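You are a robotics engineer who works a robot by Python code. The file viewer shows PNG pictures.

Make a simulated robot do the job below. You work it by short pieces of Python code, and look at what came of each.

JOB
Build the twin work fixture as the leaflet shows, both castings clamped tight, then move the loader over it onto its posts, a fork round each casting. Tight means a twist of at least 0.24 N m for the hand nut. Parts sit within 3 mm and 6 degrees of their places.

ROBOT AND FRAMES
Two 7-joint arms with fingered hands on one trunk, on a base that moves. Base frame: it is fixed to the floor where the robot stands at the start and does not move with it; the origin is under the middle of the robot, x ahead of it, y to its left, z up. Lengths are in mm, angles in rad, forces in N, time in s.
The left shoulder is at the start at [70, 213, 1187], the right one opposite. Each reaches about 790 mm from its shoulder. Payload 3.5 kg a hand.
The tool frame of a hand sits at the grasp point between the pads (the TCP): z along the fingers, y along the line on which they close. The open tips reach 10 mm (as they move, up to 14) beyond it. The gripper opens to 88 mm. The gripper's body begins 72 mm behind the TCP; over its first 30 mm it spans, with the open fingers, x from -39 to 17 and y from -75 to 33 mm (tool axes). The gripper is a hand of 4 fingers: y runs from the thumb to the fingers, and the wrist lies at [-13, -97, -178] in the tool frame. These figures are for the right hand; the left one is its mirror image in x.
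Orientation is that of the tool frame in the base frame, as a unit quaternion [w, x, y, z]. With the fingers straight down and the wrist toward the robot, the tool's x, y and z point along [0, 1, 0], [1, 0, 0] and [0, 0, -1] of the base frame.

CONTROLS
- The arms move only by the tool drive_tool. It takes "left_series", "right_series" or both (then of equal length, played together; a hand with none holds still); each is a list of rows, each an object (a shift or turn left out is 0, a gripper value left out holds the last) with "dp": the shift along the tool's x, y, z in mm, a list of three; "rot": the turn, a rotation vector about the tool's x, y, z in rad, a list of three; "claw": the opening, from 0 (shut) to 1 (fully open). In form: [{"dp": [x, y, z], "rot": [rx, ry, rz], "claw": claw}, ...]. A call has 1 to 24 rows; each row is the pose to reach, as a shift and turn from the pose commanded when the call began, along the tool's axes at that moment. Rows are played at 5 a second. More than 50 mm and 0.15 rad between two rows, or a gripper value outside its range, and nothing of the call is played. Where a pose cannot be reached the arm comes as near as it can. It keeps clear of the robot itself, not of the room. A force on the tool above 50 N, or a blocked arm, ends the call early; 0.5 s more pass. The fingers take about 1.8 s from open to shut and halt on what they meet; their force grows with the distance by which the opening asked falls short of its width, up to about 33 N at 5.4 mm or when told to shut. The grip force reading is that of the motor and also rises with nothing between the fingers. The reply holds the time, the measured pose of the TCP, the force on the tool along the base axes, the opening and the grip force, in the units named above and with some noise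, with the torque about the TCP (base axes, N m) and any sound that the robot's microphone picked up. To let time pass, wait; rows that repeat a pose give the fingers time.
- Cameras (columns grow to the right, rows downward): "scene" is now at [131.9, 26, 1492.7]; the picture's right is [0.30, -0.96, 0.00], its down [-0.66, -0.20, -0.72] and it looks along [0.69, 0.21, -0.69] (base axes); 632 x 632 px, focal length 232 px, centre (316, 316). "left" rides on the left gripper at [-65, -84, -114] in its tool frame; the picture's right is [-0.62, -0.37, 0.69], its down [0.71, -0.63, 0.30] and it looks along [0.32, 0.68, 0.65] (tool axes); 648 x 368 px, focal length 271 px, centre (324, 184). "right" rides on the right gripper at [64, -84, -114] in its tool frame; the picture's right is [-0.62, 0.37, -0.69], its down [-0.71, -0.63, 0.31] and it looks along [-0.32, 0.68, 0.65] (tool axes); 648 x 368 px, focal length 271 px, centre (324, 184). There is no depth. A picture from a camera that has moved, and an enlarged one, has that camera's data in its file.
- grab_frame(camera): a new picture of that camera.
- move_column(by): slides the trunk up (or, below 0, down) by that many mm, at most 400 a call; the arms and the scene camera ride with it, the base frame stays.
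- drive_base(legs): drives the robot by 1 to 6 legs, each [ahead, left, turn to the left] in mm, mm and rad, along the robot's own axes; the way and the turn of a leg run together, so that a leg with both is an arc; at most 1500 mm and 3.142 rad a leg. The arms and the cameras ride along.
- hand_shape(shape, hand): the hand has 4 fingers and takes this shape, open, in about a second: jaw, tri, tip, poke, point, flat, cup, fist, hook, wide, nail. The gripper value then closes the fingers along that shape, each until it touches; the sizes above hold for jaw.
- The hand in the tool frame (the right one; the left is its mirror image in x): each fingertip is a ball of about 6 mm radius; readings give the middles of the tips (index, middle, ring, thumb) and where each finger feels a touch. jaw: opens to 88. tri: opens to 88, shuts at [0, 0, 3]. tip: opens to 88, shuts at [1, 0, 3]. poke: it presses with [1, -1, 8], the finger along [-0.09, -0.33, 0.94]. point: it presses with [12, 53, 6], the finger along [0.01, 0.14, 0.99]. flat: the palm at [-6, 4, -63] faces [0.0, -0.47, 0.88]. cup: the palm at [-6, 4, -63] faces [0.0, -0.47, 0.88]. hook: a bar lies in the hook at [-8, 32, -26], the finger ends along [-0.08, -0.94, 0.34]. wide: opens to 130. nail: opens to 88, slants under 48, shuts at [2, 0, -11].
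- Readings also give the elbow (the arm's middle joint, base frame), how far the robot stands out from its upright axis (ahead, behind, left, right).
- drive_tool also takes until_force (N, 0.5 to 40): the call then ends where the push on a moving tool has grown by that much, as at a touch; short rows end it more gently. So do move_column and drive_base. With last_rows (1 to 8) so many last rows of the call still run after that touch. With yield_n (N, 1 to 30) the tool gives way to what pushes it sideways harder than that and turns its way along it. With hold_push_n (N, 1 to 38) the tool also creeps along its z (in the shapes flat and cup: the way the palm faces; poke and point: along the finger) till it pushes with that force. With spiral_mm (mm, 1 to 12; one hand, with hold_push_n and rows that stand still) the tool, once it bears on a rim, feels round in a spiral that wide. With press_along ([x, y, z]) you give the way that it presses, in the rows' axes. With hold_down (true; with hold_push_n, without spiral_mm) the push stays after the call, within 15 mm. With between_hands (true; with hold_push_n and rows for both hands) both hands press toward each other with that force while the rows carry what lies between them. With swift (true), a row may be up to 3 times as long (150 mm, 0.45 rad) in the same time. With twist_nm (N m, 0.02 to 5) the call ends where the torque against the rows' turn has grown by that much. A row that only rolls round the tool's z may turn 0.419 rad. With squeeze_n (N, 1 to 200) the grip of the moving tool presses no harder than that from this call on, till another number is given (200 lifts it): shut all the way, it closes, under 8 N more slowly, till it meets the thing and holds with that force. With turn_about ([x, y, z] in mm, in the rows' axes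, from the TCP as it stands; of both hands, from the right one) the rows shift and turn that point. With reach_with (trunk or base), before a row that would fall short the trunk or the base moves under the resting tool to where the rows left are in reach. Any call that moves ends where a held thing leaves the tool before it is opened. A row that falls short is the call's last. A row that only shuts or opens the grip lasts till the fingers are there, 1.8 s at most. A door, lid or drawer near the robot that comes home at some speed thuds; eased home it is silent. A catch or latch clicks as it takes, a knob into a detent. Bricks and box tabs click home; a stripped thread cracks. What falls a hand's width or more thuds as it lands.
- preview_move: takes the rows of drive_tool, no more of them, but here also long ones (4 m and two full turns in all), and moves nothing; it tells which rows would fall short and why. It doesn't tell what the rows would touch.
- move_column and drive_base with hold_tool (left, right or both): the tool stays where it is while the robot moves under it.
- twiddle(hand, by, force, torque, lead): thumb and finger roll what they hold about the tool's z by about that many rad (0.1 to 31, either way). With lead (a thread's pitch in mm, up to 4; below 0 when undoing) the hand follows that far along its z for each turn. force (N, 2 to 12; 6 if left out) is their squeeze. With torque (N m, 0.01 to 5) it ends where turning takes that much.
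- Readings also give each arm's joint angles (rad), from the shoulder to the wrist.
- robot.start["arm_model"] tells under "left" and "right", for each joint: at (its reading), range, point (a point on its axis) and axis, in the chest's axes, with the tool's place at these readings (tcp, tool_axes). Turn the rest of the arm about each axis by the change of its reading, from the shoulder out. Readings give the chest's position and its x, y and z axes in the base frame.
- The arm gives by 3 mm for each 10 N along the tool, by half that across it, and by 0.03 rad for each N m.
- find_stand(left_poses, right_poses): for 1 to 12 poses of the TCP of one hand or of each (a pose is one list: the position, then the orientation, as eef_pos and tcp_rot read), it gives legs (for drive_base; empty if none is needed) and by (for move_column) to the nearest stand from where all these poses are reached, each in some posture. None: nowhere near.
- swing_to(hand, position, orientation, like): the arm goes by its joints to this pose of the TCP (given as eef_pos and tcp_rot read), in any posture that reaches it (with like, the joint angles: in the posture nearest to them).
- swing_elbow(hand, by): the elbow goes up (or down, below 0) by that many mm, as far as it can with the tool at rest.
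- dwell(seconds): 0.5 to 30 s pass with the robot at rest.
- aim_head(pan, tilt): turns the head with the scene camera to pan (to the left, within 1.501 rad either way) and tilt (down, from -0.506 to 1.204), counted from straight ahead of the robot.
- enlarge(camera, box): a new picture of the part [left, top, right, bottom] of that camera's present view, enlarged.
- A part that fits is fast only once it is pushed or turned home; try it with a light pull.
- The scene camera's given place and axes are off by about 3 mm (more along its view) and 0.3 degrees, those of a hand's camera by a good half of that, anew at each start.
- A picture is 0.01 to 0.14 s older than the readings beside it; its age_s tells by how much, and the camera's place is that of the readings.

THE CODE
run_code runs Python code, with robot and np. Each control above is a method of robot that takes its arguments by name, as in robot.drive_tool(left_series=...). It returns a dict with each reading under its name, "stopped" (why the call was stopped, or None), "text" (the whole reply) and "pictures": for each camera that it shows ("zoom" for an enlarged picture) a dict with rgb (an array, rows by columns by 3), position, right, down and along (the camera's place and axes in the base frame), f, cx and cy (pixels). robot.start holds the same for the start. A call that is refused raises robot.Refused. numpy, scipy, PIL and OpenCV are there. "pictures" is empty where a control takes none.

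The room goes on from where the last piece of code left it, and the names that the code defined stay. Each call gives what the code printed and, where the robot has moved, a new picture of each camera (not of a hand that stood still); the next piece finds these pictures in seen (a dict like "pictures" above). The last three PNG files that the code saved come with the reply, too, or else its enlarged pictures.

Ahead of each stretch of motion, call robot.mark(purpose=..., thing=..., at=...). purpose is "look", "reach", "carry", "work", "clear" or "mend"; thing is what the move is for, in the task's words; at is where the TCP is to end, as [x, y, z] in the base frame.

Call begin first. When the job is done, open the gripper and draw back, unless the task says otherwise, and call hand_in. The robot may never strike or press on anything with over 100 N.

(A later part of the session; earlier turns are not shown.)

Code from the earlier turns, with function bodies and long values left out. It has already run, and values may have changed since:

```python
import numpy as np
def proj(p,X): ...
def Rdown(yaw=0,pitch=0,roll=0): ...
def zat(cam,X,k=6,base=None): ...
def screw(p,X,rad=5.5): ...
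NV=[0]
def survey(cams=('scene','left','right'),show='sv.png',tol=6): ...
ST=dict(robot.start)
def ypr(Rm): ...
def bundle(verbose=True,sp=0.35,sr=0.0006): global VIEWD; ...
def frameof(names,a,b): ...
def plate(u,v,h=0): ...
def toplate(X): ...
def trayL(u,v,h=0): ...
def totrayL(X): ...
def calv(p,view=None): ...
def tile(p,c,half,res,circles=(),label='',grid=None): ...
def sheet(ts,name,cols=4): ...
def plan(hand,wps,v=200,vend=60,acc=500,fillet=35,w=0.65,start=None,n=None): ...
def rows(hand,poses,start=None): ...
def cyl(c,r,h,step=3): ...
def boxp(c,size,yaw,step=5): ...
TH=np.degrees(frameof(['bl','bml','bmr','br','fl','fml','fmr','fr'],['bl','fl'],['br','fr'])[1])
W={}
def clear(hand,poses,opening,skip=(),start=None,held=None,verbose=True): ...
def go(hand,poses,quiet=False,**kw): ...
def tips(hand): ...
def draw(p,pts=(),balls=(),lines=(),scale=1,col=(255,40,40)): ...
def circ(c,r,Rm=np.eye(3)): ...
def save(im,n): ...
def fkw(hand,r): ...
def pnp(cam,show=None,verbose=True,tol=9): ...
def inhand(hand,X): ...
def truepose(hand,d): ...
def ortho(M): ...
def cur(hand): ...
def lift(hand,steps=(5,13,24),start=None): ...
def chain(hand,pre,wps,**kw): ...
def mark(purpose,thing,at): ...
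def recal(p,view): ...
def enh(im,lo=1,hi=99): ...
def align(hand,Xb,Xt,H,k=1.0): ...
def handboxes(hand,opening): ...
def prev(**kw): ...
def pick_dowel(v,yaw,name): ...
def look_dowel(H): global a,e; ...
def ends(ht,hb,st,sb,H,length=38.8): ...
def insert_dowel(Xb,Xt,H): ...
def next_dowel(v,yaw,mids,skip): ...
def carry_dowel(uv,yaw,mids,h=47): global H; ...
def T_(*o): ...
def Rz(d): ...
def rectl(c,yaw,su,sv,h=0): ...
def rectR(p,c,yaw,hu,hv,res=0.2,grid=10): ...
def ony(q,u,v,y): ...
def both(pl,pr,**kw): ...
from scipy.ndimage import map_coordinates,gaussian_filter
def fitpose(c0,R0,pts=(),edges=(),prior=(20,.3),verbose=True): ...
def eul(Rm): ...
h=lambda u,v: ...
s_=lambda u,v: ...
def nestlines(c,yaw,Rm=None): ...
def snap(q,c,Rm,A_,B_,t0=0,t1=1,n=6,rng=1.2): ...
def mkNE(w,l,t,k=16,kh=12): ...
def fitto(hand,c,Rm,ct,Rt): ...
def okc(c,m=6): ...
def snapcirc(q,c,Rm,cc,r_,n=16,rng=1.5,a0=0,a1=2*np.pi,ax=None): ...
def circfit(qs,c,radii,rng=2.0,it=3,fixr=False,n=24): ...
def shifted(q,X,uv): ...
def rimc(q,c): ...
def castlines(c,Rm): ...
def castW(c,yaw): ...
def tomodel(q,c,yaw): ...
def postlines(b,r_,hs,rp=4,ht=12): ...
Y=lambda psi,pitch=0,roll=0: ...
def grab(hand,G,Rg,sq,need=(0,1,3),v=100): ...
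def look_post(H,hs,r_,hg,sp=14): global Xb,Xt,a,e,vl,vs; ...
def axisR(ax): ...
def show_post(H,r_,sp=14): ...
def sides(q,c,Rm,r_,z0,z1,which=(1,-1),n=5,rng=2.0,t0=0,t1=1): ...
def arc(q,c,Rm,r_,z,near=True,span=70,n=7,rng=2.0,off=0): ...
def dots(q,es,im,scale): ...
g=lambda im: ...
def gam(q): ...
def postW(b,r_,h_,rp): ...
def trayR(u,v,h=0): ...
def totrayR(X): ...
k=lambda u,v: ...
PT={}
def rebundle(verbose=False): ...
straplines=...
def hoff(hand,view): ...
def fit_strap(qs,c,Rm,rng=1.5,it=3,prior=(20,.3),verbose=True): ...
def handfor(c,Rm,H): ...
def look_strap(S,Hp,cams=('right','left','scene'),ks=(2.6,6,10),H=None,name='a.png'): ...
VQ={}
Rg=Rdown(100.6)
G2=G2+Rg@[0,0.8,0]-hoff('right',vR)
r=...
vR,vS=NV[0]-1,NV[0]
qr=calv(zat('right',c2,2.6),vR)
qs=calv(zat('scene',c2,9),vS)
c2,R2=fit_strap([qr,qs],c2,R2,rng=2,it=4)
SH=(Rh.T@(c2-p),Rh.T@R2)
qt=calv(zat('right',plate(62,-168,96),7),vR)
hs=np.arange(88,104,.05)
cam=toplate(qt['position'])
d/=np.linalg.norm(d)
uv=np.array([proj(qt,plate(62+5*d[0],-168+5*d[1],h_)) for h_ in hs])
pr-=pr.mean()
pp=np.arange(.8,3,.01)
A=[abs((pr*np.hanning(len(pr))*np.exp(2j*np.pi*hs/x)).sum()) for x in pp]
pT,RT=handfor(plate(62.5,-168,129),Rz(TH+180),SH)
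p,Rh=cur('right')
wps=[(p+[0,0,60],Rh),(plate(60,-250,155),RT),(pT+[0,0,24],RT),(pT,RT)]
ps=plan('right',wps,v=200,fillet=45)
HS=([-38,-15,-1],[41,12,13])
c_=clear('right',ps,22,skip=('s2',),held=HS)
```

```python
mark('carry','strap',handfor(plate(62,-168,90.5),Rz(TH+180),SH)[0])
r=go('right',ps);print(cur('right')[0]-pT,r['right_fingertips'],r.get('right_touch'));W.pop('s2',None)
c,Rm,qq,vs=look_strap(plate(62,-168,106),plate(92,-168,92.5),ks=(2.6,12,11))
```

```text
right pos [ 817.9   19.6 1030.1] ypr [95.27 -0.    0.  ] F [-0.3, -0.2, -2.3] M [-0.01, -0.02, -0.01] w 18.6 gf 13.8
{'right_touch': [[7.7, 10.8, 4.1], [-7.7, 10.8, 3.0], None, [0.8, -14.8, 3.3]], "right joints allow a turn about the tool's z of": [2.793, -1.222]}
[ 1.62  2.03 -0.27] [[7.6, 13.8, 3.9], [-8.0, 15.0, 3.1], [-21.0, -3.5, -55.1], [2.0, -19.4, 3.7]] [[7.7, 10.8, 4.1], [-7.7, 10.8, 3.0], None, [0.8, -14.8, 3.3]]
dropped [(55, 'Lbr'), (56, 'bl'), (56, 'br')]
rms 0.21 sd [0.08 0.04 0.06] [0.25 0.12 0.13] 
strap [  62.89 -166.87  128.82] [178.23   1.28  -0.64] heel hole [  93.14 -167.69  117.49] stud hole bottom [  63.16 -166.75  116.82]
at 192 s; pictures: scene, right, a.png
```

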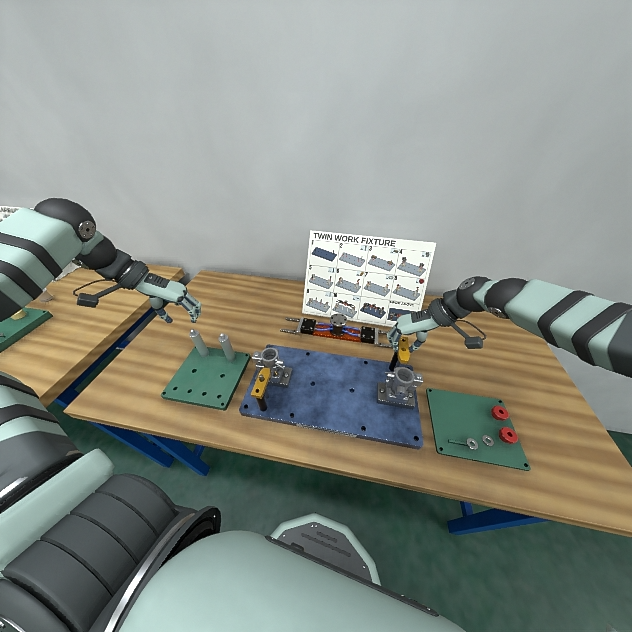

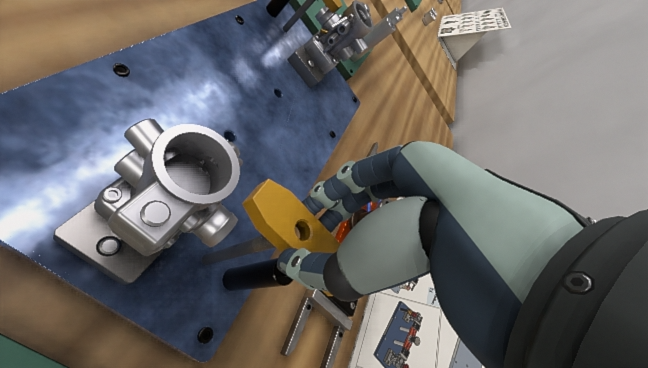

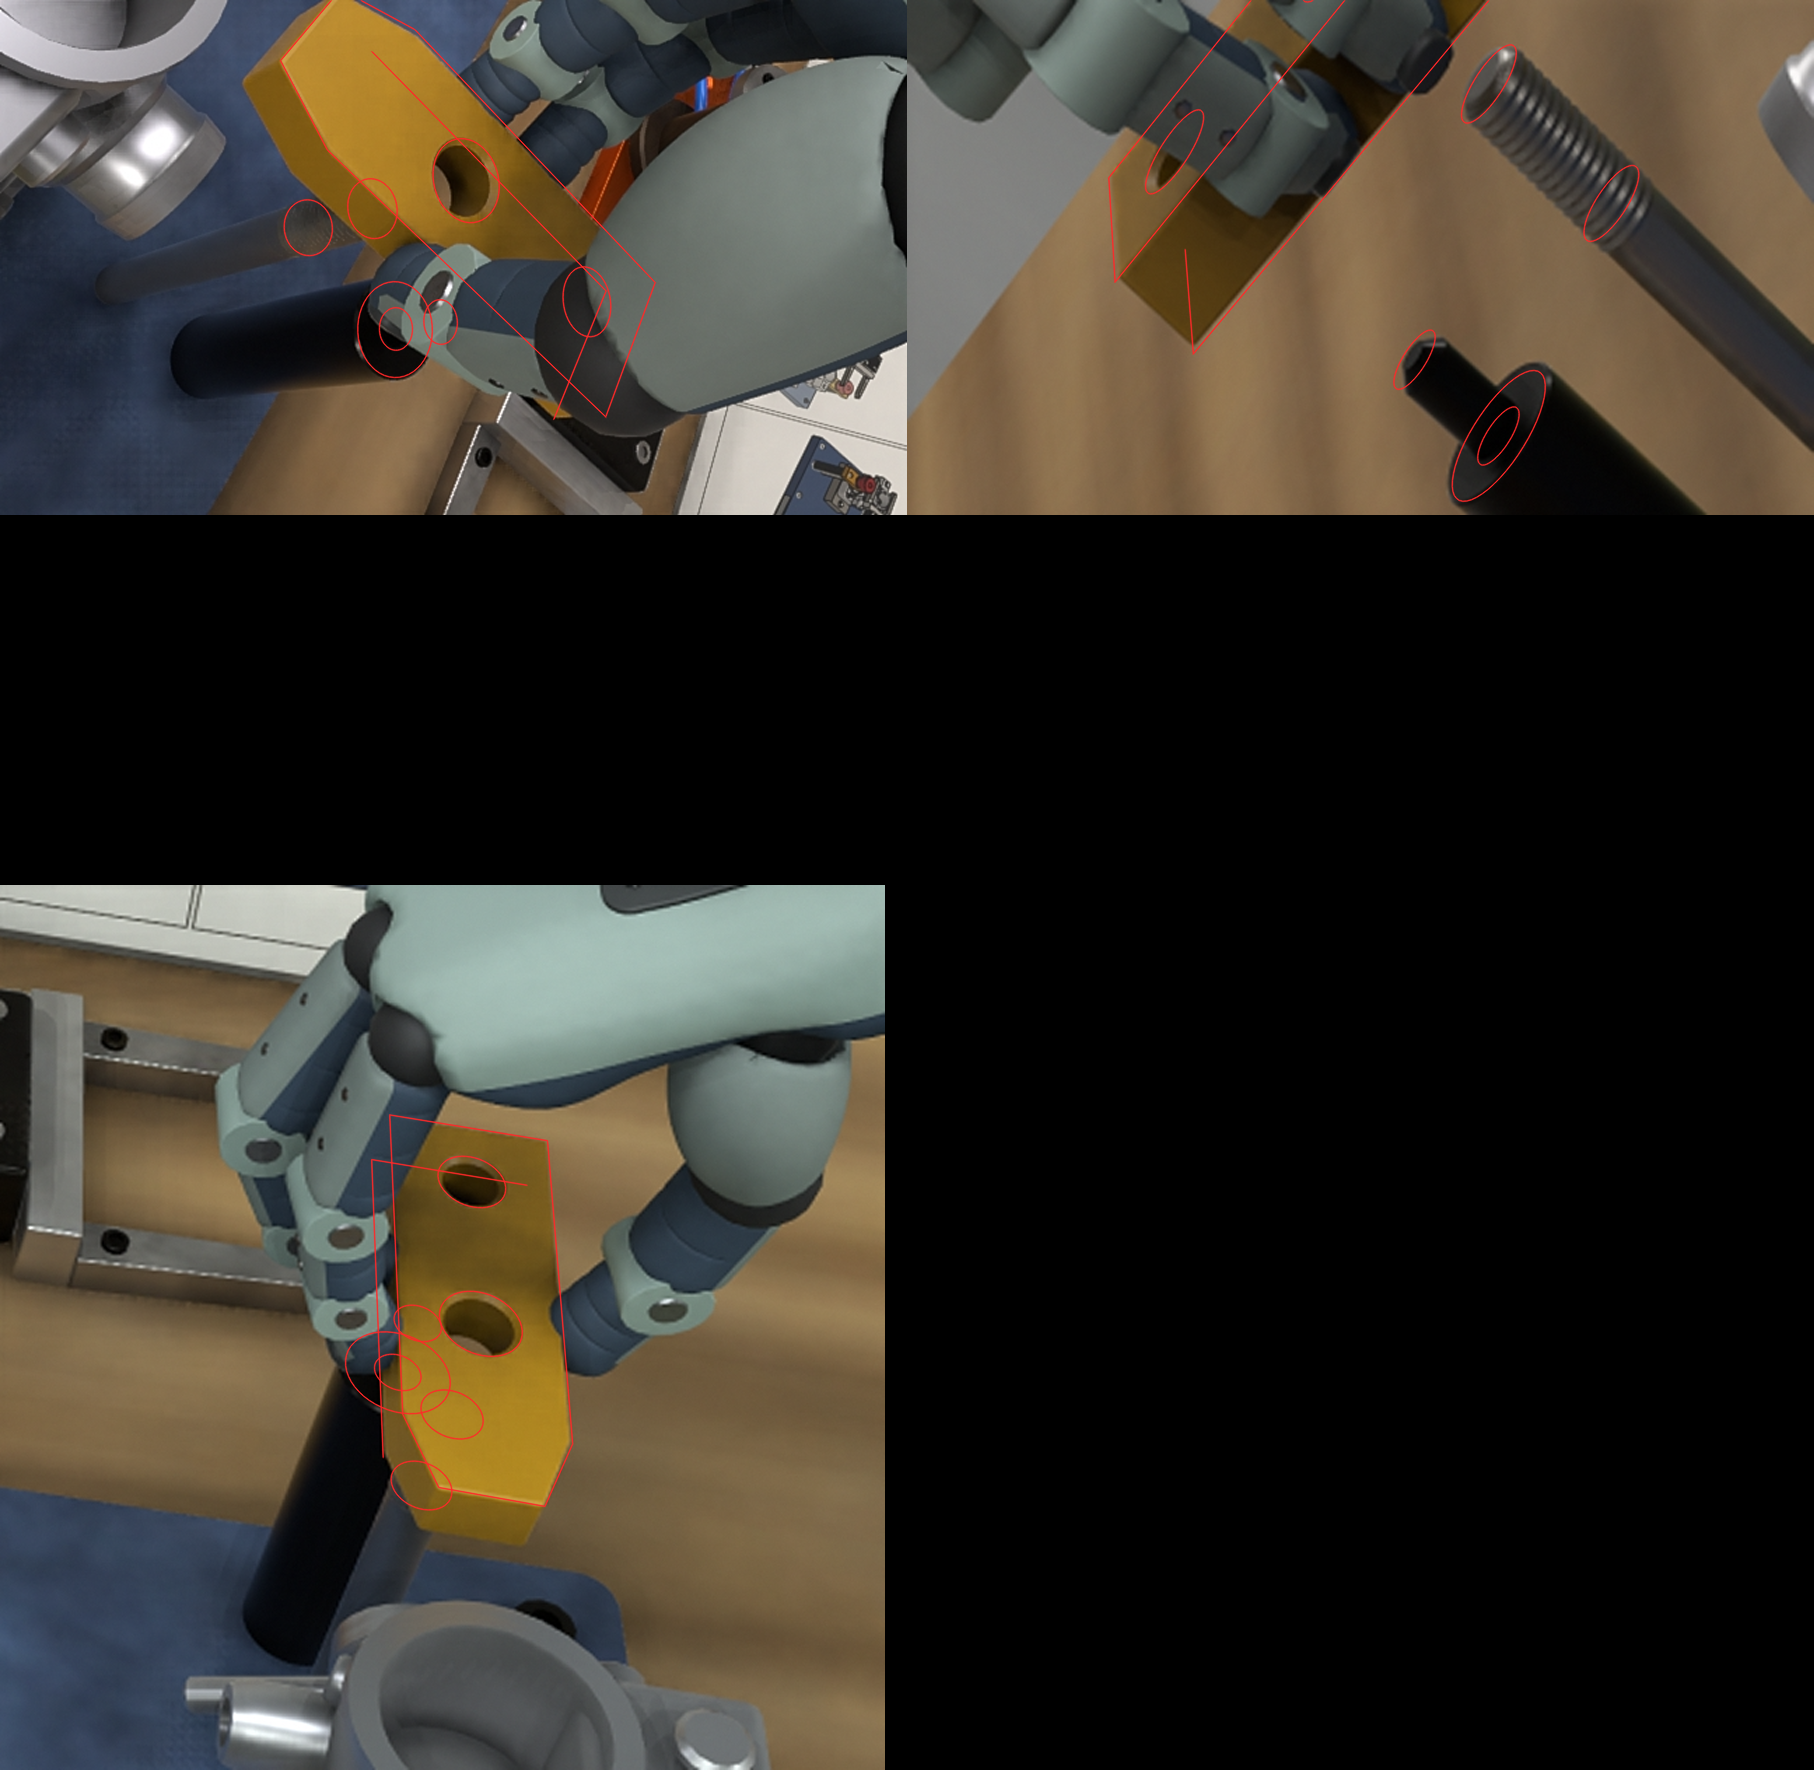

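```python
ct=plate(62.0,-168.0,90.7);Rt=Rz(TH+180)
pF,RF=fitto('right',c,Rm,ct,Rt);print(toplate(pF),ypr(RF))
ps=plan('right',[(pF+[0,0,33],RF),(pF+[0,0,-1.5],RF)],v=40,fillet=3)
c_=clear('right',ps,22,skip=('studR','hR'))
if okc(c_,3) and prev(right=ps):
    mark('carry','strap',pF)
    r=go('right',ps,until_force=6);print(cur('right')[0]-pF,r['right_fingertips'],r.get('right_touch'))
    c,Rm,qq,vs=look_strap(plate(62,-168,106),plate(92,-168,92.5),ks=(2.6,12,11))
```

```text
[  67.4  -165.17   90.04] [97.06 -0.47  1.42]
clearance (mm,row,box) {'castR': (7.5, 6, 0)}
preview: every row is in reach
right pos [816.9  18.7 991.8] ypr [97.23 -0.61  1.19] F [0.4, 0.0, 1.9] M [0.04, -0.01, -0.01] w 17.6 gf 14.0
{'right_touch': [[6.1, 10.4, 4.7], [-6.9, 10.8, 2.4], None, [0.0, -14.8, 3.0]], "right joints allow a turn about the tool's z of": [2.793, -1.222]}
[-1.   -0.36 -0.33] [[5.6, 14.6, 3.7], [-7.3, 14.8, 2.3], [-21.0, -3.5, -55.1], [-0.4, -18.3, 2.3]] [[6.1, 10.4, 4.7], [-6.9, 10.8, 2.4], None, [0.0, -14.8, 3.0]]
dropped [(58, 'Lbr'), (59, 'bl'), (59, 'br')]
rms 0.18 sd [0.11 0.04 0.05] [0.23 0.13 0.13] 
strap [  61.55 -168.12   91.  ] [-178.98    0.16    0.5 ] heel hole [  91.59 -167.71   79.09] stud hole bottom [  61.59 -168.22   79.  ]
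at 194 s; pictures: scene, right, a.png
```

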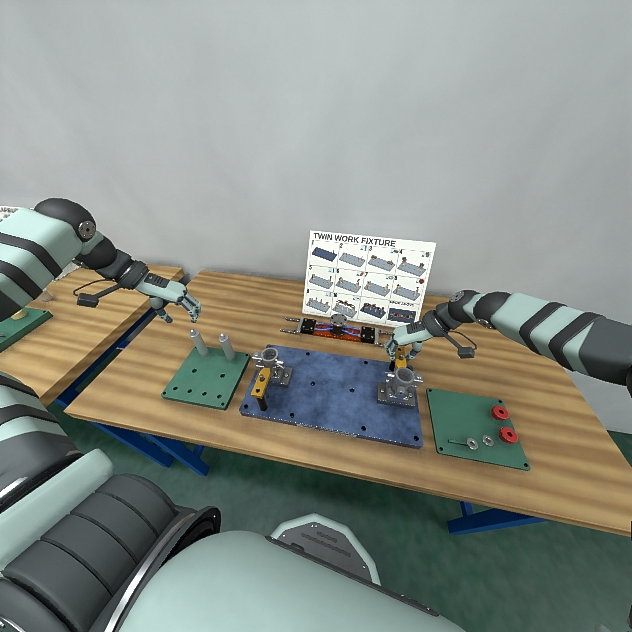

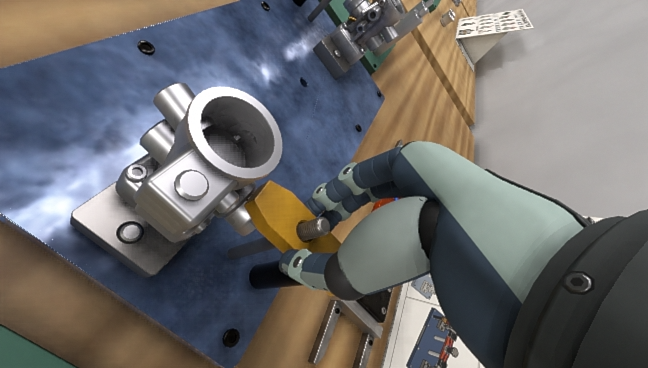

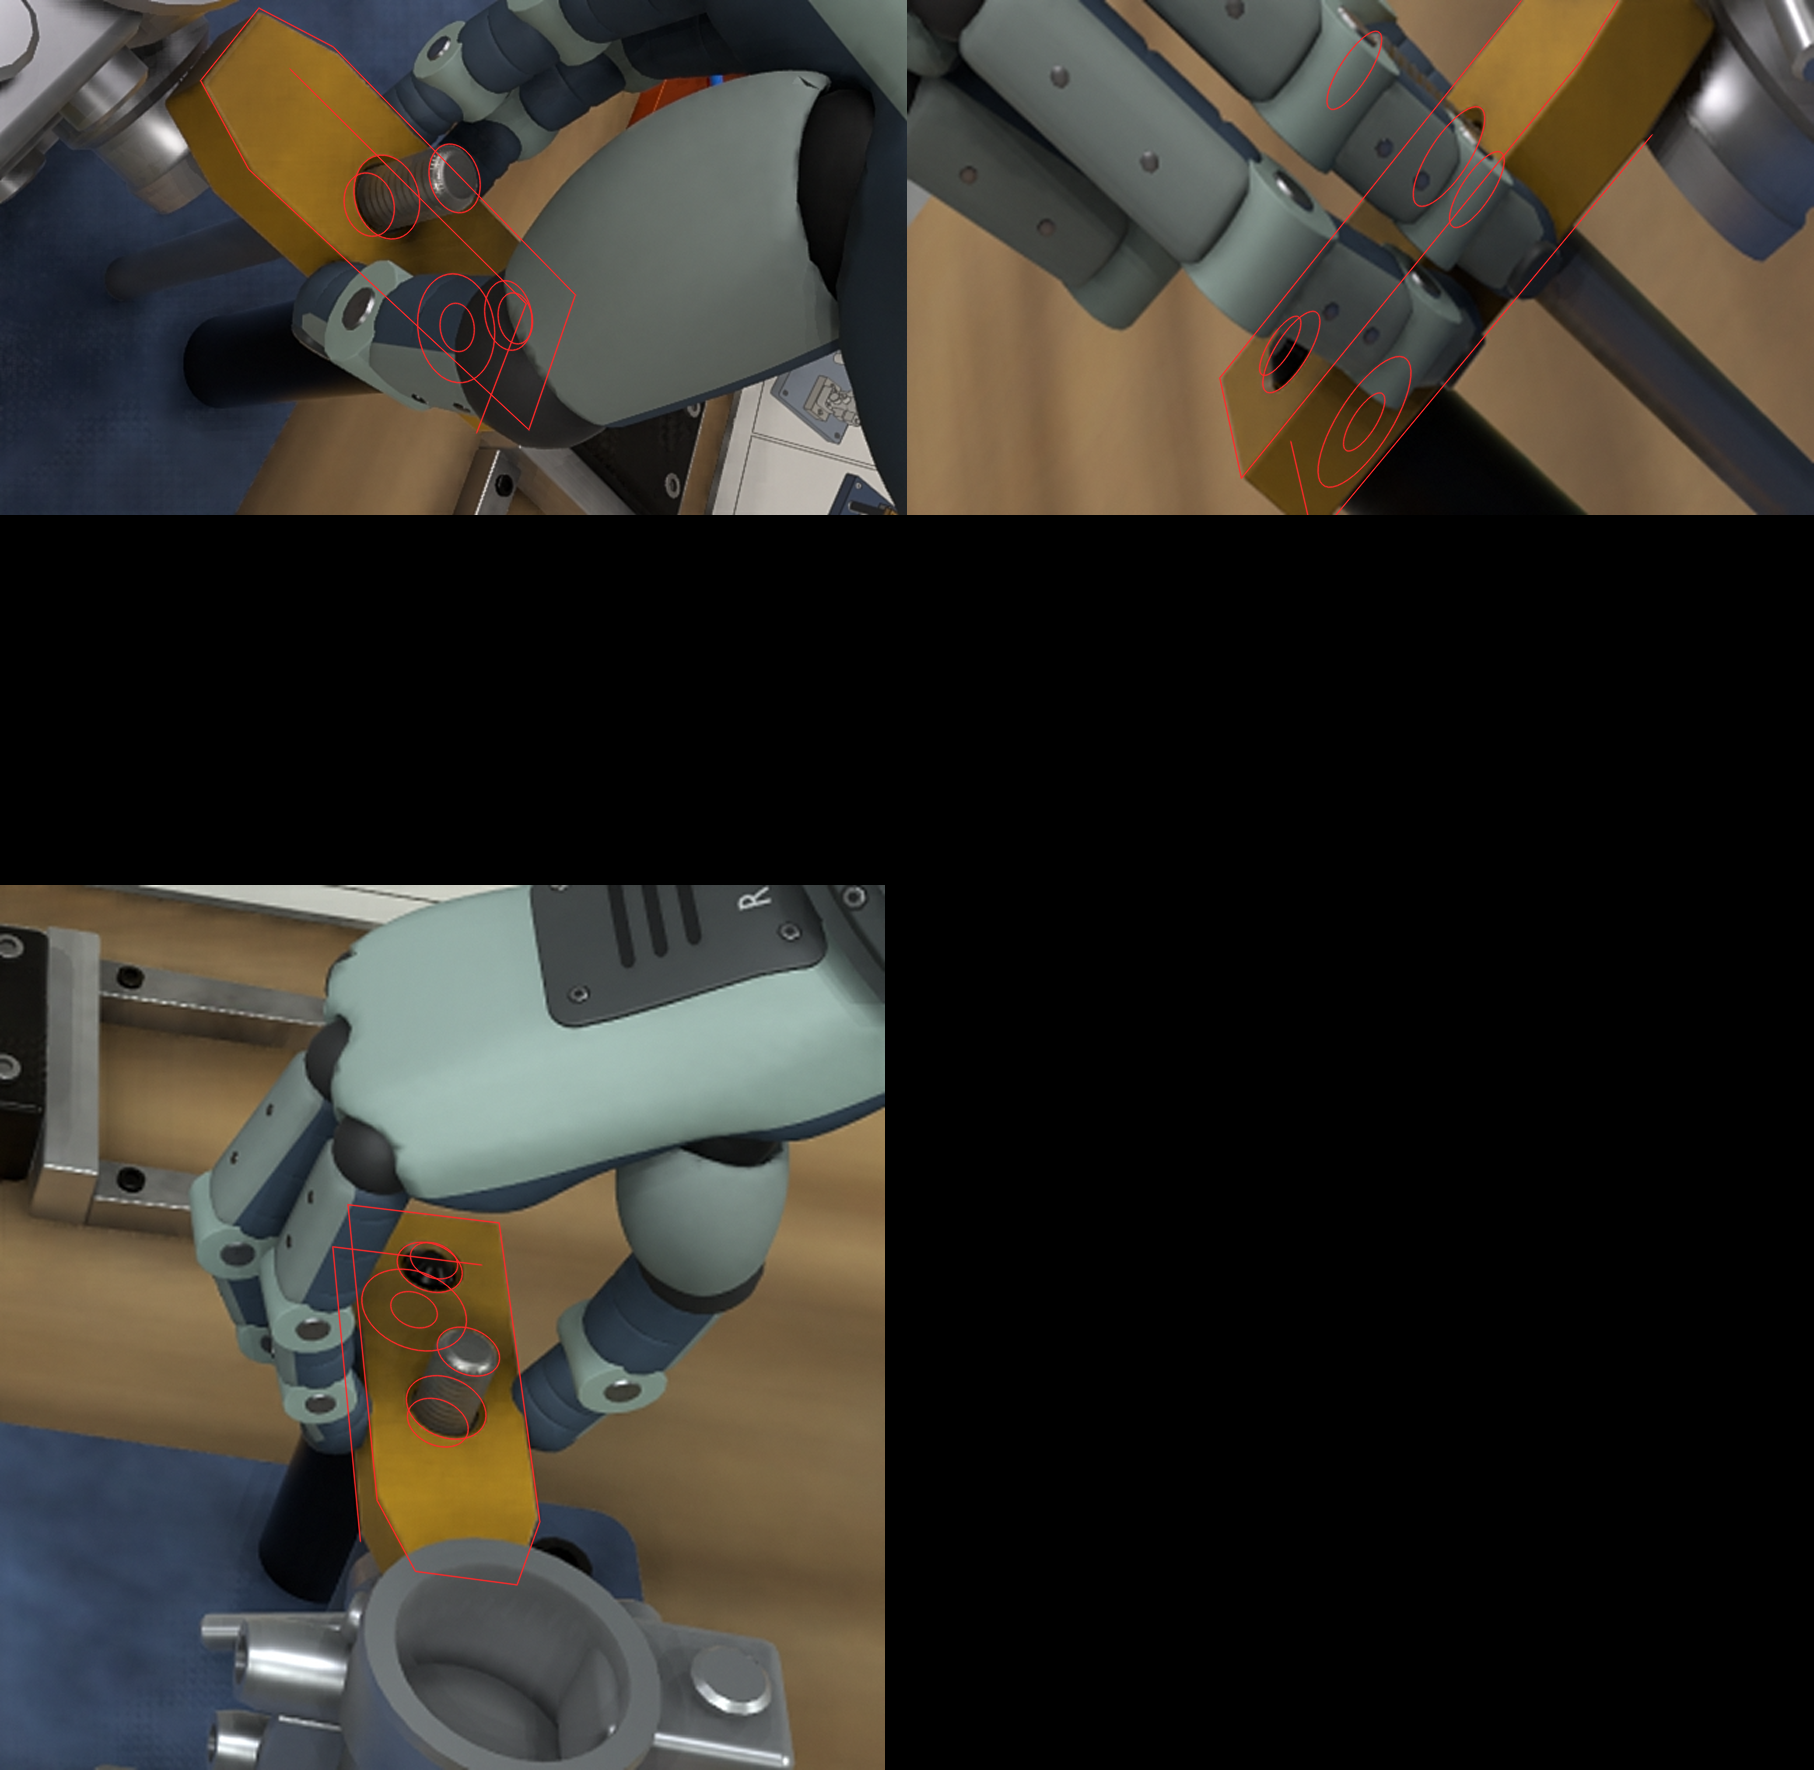

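```python
W['sR']=np.array([plate(-u_,-v_,h_) for u_ in np.linspace(-104,-28,20) for v_ in np.linspace(155,181,7) for h_ in (78.5,84,90.5)])
for n in ('n1','n2'): W[n]=np.vstack([circ(PT[n]-[0,0,h_],r_) for h_ in (0,6,12) for r_ in (8,17.3)])
for n in ('w1','w2'): W[n]=np.vstack([circ(PT[n],r_) for r_ in (6,12)])
Rg=Rdown(20);Gw=PT['w1']+[0,0,1.4]+Rg@[0,0.7,0]
p,Rh=cur('right')
wps=[(p+[0,0,48],Rh),(plate(30,-275,140),Y(70)),(Gw+[0,0,65],Rg),(Gw+[0,0,20],Rg)]
ps=plan('right',wps,v=220,fillet=45);print(len(ps))
c_=clear('right',ps,30,skip=('studR','hR','sR'))
clear('right',plan('right',[(Gw,Rg)],start=(Gw+[0,0,20],Rg)),30,skip=('w1',),start=(Gw+[0,0,20],Rg))
if okc(c_,5) and prev(right=ps+[(Gw,Rg,None)]):
    mark('clear','strap',p)
    r=go('right',[(p,Rh,30/88)]);print(r['right_fingertips'],r.get('right_touch'))
    if r['right_grip_width']>27 and not r.get('right_touch'):
        mark('reach','washer',Gw)
        r=go('right',plan('right',wps,v=220,fillet=45));print(cur('right')[0]-Gw)
```

```text
15
clearance (mm,row,box) {'castR': (7.4, 1, 0), 'w1': (12.4, 15, 0)}
clearance (mm,row,box) {'w2': (19.9, 2, 0)}
preview: every row is in reach
right pos [815.6  17.5 989.1] ypr [97.23 -0.72  1.31] F [-0.4, 0.1, -0.3] M [-0.03, -0.03, 0.02] w 30.2 gf 0.1
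{'left_mean force': [-0.1, 0.13, -0.15], 'right_mean force': [0.48, 0.29, 0.82], "right joints allow a turn about the tool's z of": [2.793, -1.222]}
[[6.8, 21.5, 3.0], [-6.7, 20.6, 3.1], [-21.0, -6.3, -49.5], [-0.2, -21.6, 2.8]] None
right pos [ 689.3 -174.5  922.8] ypr [20.11 -0.23  0.12] F [0.2, -0.4, 0.4] M [0.0, -0.03, 0.02] w 30.1 gf 0.1
{"right joints allow a turn about the tool's z of": [4.363, -3.142]}
[ 2.47  1.86 22.03]
at 200 s; pictures: scene, right
```

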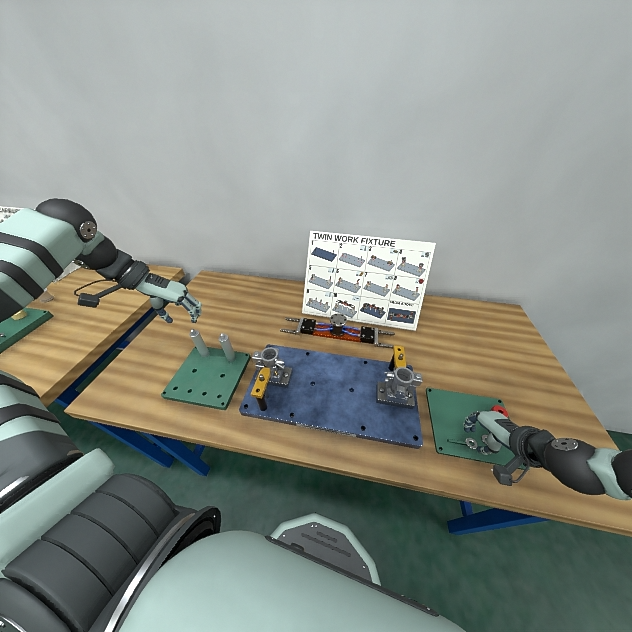

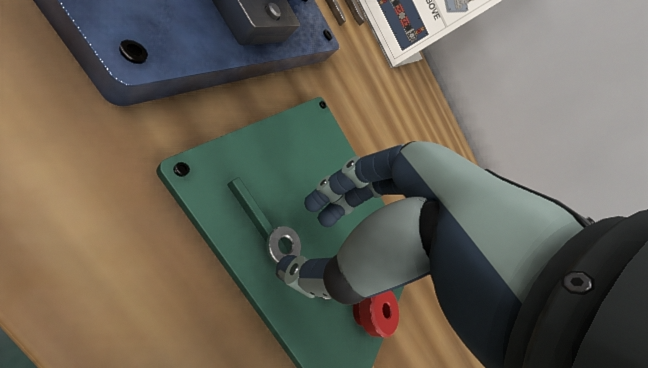

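```python
def tipballs(hand,view=None,r_=6,idx=(0,1,3)):
    p,Rh=cur(hand);p=p+(hoff(hand,view) if view else 0)
    return [(p+Rh@np.array(ST[hand+'_fingertips'][i]),r_) for i in idx]
survey(cams=('right','left','scene'),show=None);rebundle();vR,vL,vS=NV[0]-2,NV[0]-1,NV[0]
X=PT['w1'];qr=calv(zat('right',X+[0,0,10],3.2),vR);qs=calv(zat('scene',X+[0,0,10],12),vS)
cc,rr=circfit([qr,qs],X,[11.5,6.1],rng=1.0);print(cc-X,hoff('right',vR),inhand('right',cc-hoff('right',vR)))
cR=plate(62,-168,90.8);ql=calv(zat('left',cR,7),vL);qs2=calv(zat('scene',cR,11),vS)
cR,RR=fit_strap([ql,qs2],cR,Rz(TH+180),rng=1.5);print(toplate(cR),eul(RR))
sheet([draw(qr,lines=[circ(cc,11.5),circ(cc,6.1)],balls=tipballs('right',vR),scale=1.2),draw(ql,lines=straplines(cR,RR),scale=1.2),draw(qs,lines=[circ(cc,11.5),circ(cc,6.1)],balls=tipballs('right',vR),scale=1.2),draw(qs2,lines=straplines(cR,RR),scale=1.2)],'a.png',2)
```

```text
dropped [(61, 'Lbr'), (62, 'br'), (62, 'Lbl'), (62, 'Rfr')]
[ 687.56 -176.1   899.01] [12.01  5.38] med 0.08 93
[ 0.26  0.08 -0.86] [-0.62  0.12 -0.18] [-1.33 -2.75 24.11]
rms 0.16 sd [0.1  0.05 0.06] [0.17 0.14 0.13] 
[  61.61 -168.31   91.12] [-179.22   -0.22    0.43]
at 200 s; pictures: a.png
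```

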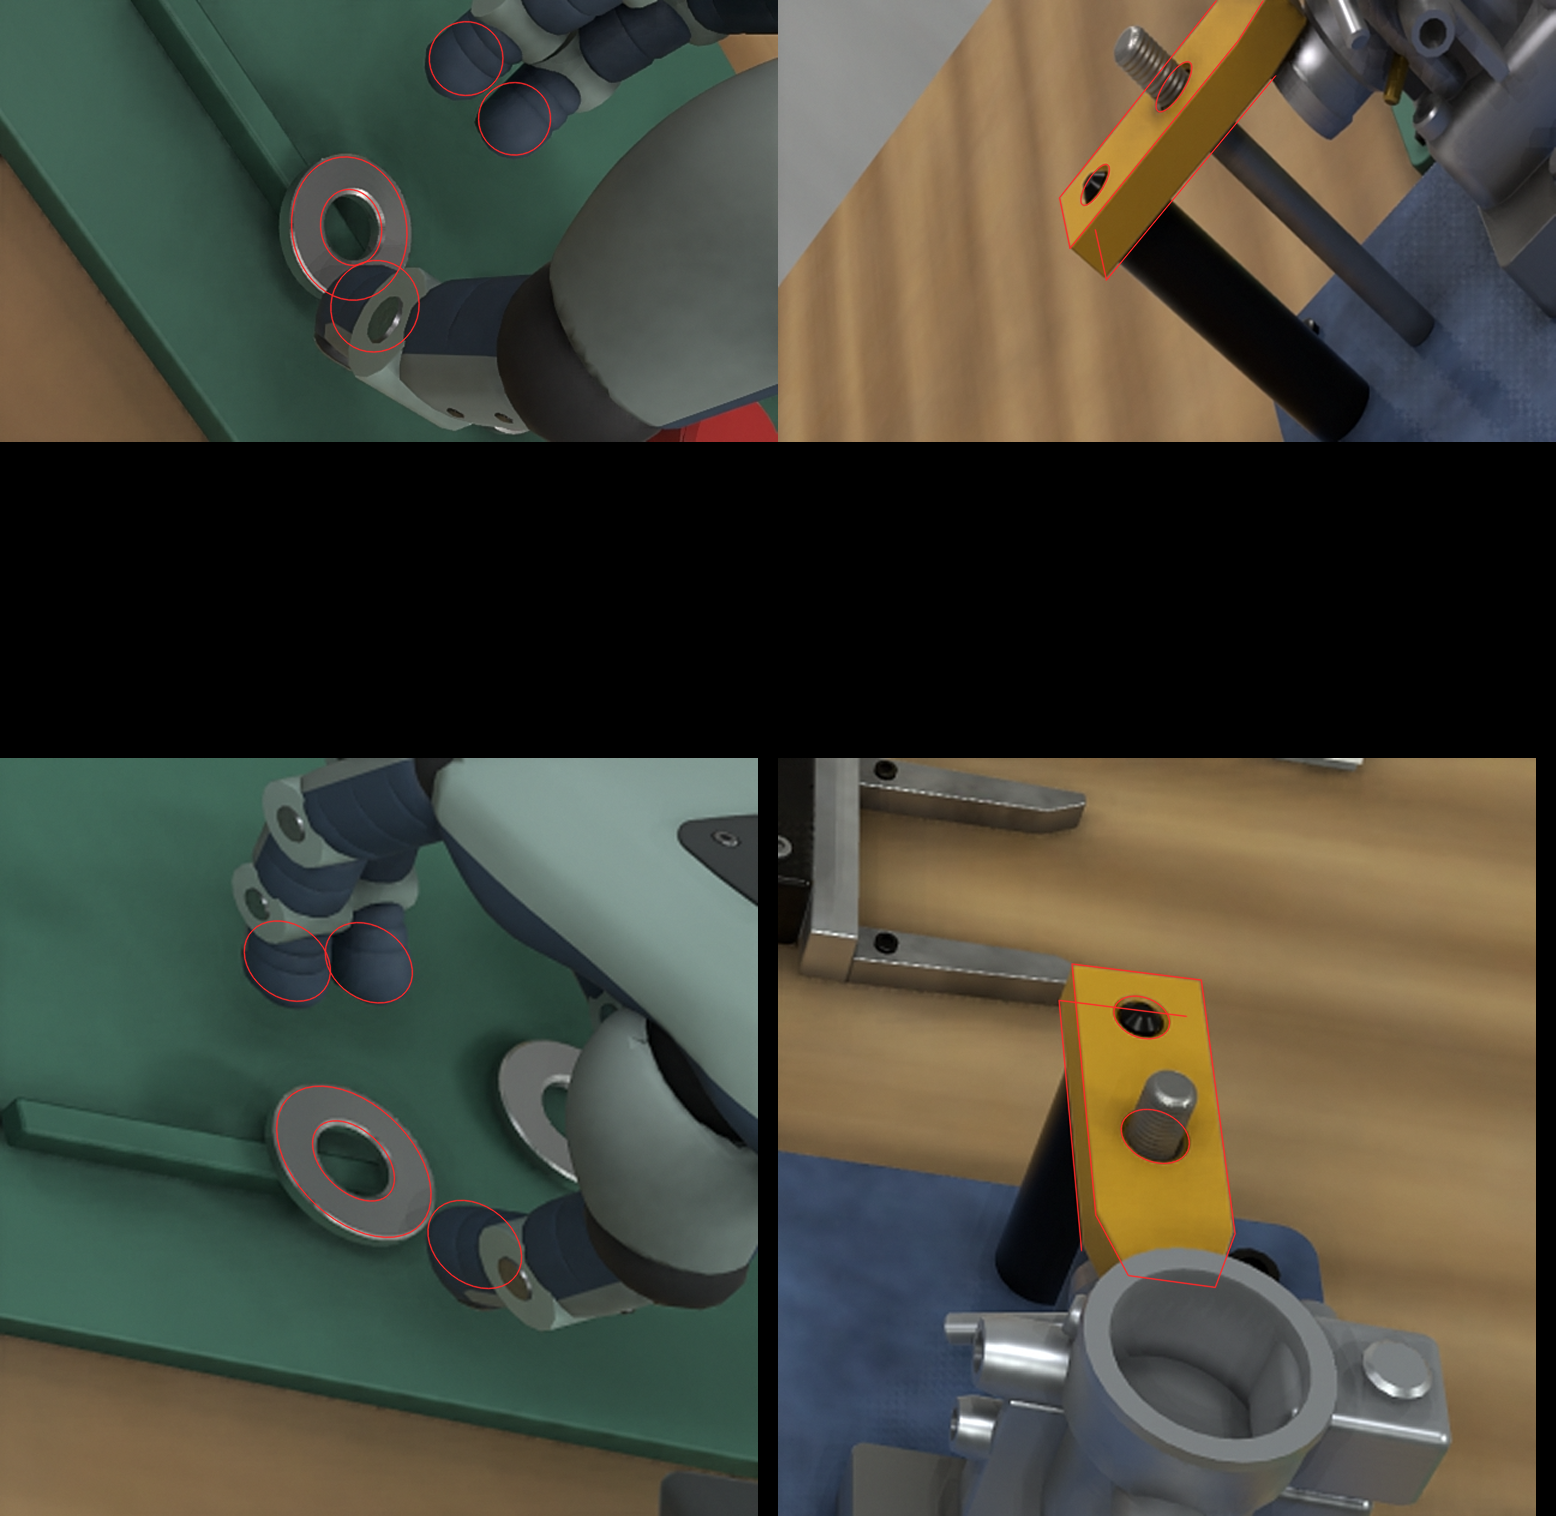

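```python
PT['w1']=np.array([687.45,-176.15,899.7])
Gw=PT['w1']+[0,0,1.3]+Rg@[0,0.7,0]-hoff('right',vR)
ps=plan('right',[(Gw+[0,0,12],Rg),(Gw,Rg)],v=60,fillet=5)
mark('reach','washer',Gw)
r=go('right',ps);print(cur('right')[0]-Gw,r.get('right_touch'))
survey(cams=('right','scene'),show=None);rebundle();vR,vS=NV[0]-1,NV[0]
X=PT['w1'];qr=calv(zat('right',X,4),vR);qs=calv(zat('scene',X,14),vS)
print(hoff('right',vR),inhand('right',X-[0,0,1.5]-hoff('right',vR)),r['right_fingertips'])
sheet([draw(q_,lines=[circ(X,11.5),circ(X,6.1)],balls=tipballs('right',vR),scale=1.3) for q_ in (qr,qs)],'a.png',2)
```

```text
right pos [ 686.2 -177.3  898.7] ypr [20.04  0.17 -0.44] F [0.2, -0.4, -0.3] M [-0.02, 0.0, 0.01] w 30.1 gf 0.0
{"right joints allow a turn about the tool's z of": [0.524, -3.142]}
[-0.84 -0.79 -0.27] None
dropped [(64, 'br')]
[-0.2   0.31 -1.1 ] [ 0.42 -0.1   1.6 ] [[6.8, 21.5, 3.0], [-6.7, 20.6, 3.1], [-20.8, -5.6, -46.7], [-0.2, -21.6, 2.8]]
at 201 s; pictures: scene, right, a.png
```

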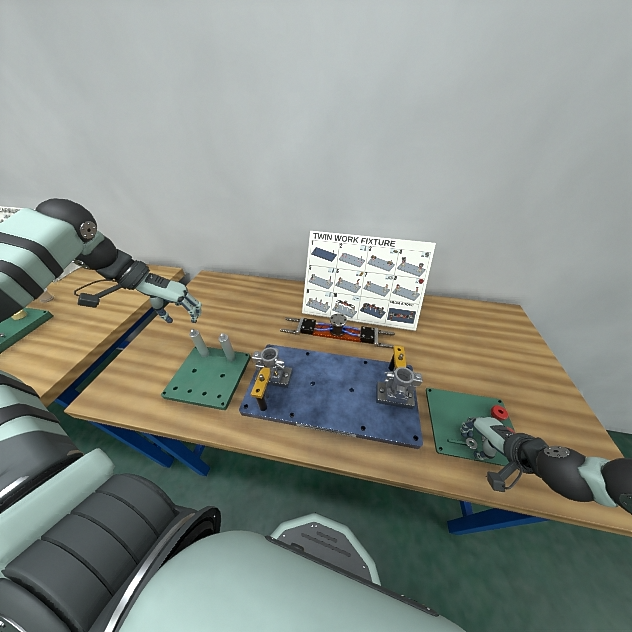

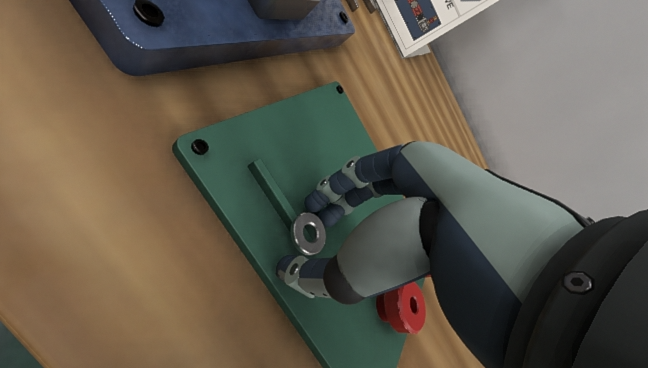

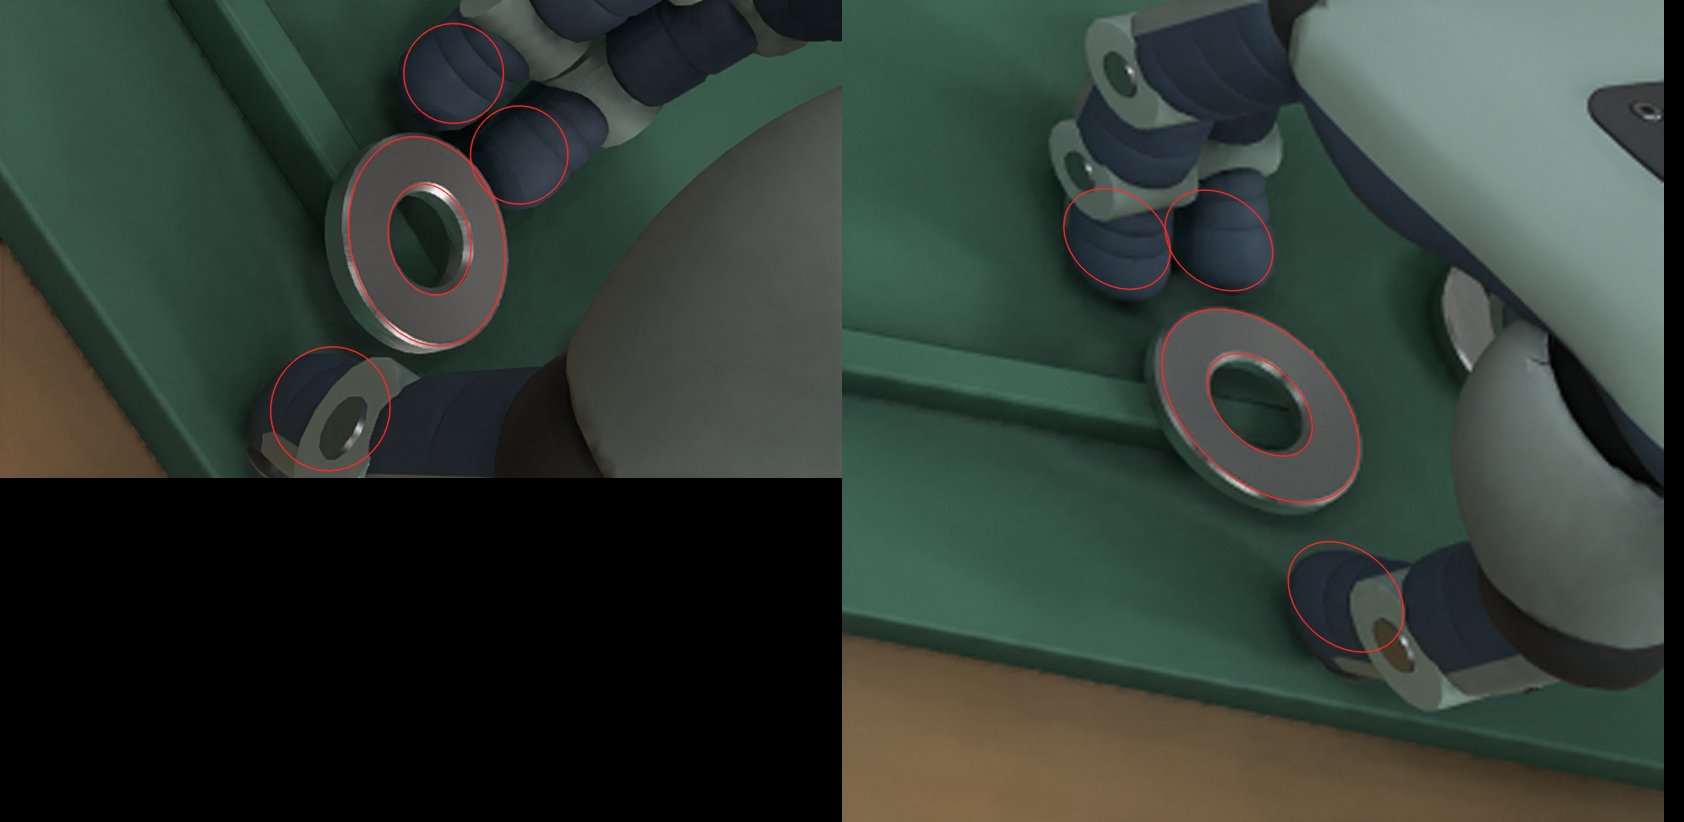

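```python
p,Rh=cur('right');p2=p+[0,0,1.3]
r=go('right',[(p2,Rh,None),(p2,Rh,0.0),(p2,Rh,0.0)],squeeze_n=5);print(cur('right')[0]-p,r['right_fingertips'],r.get('right_touch'))
def ringfit(qs_,c,Rm,rad=((11.5,0),(6.1,0)),rng=1.2,it=4,prior=(10,.3),n=24):
    for i in range(it):
        E=[e for q_ in qs_ for r_,z_ in rad for e in snapcirc(q_,c,Rm,[0,0,z_],r_,n,rng)]
        c,Rm=fitpose(c,Rm,edges=E,prior=prior,verbose=(i==it-1));rng=max(rng*.65,.5)
    return c,Rm
def look2(X,kr=4,ks=14,kl=None):
    cams=('right','scene')+(('left',) if kl else ())
    survey(cams=cams,show=None);rebundle();vs=dict(zip(cams,range(NV[0]-len(cams)+1,NV[0]+1)))
    return [calv(zat(cam,X,k_),vs[cam]) for cam,k_ in zip(cams,(kr,ks,kl))],vs
qq,vs=look2(X)
cw,Rw=ringfit(qq,X,np.eye(3));print(cw-X,Rw[:,2])
sheet([draw(q_,lines=[circ(cw,11.5,Rw),circ(cw,6.1,Rw)],scale=1.3) for q_ in qq],'a.png',2)
```

```text
right pos [ 686.4 -176.4  901.2] ypr [20.04  0.26 -0.38] F [-0.6, -1.0, -0.7] M [0.02, -0.01, -0.02] w 18.1 gf 4.5
{'left_mean force': [-0.05, -0.07, -0.44], 'right_mean force': [0.0, 0.02, 0.36], 'right_touch': [[5.0, 11.3, 3.2], [-4.4, 10.7, 3.4], None, [0.5, -11.7, 1.7]], "right joints allow a turn about the tool's z of": [0.524, -3.142]}
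[-1.5   0.73 -0.53] [[6.8, 14.9, 2.8], [-6.9, 15.3, 3.5], [-20.6, -5.4, -49.9], [-0.7, -15.5, 1.5]] [[5.0, 11.3, 3.2], [-4.4, 10.7, 3.4], None, [0.5, -11.7, 1.7]]
dropped [(66, 'br'), (66, 'Lbl')]
rms 0.2 sd [0.13 0.08 0.18] [0.7  0.49 2.53] 
[-0.48  0.42  0.53] [0.05 0.08 1.  ]
at 202 s; pictures: scene, right, a.png
```

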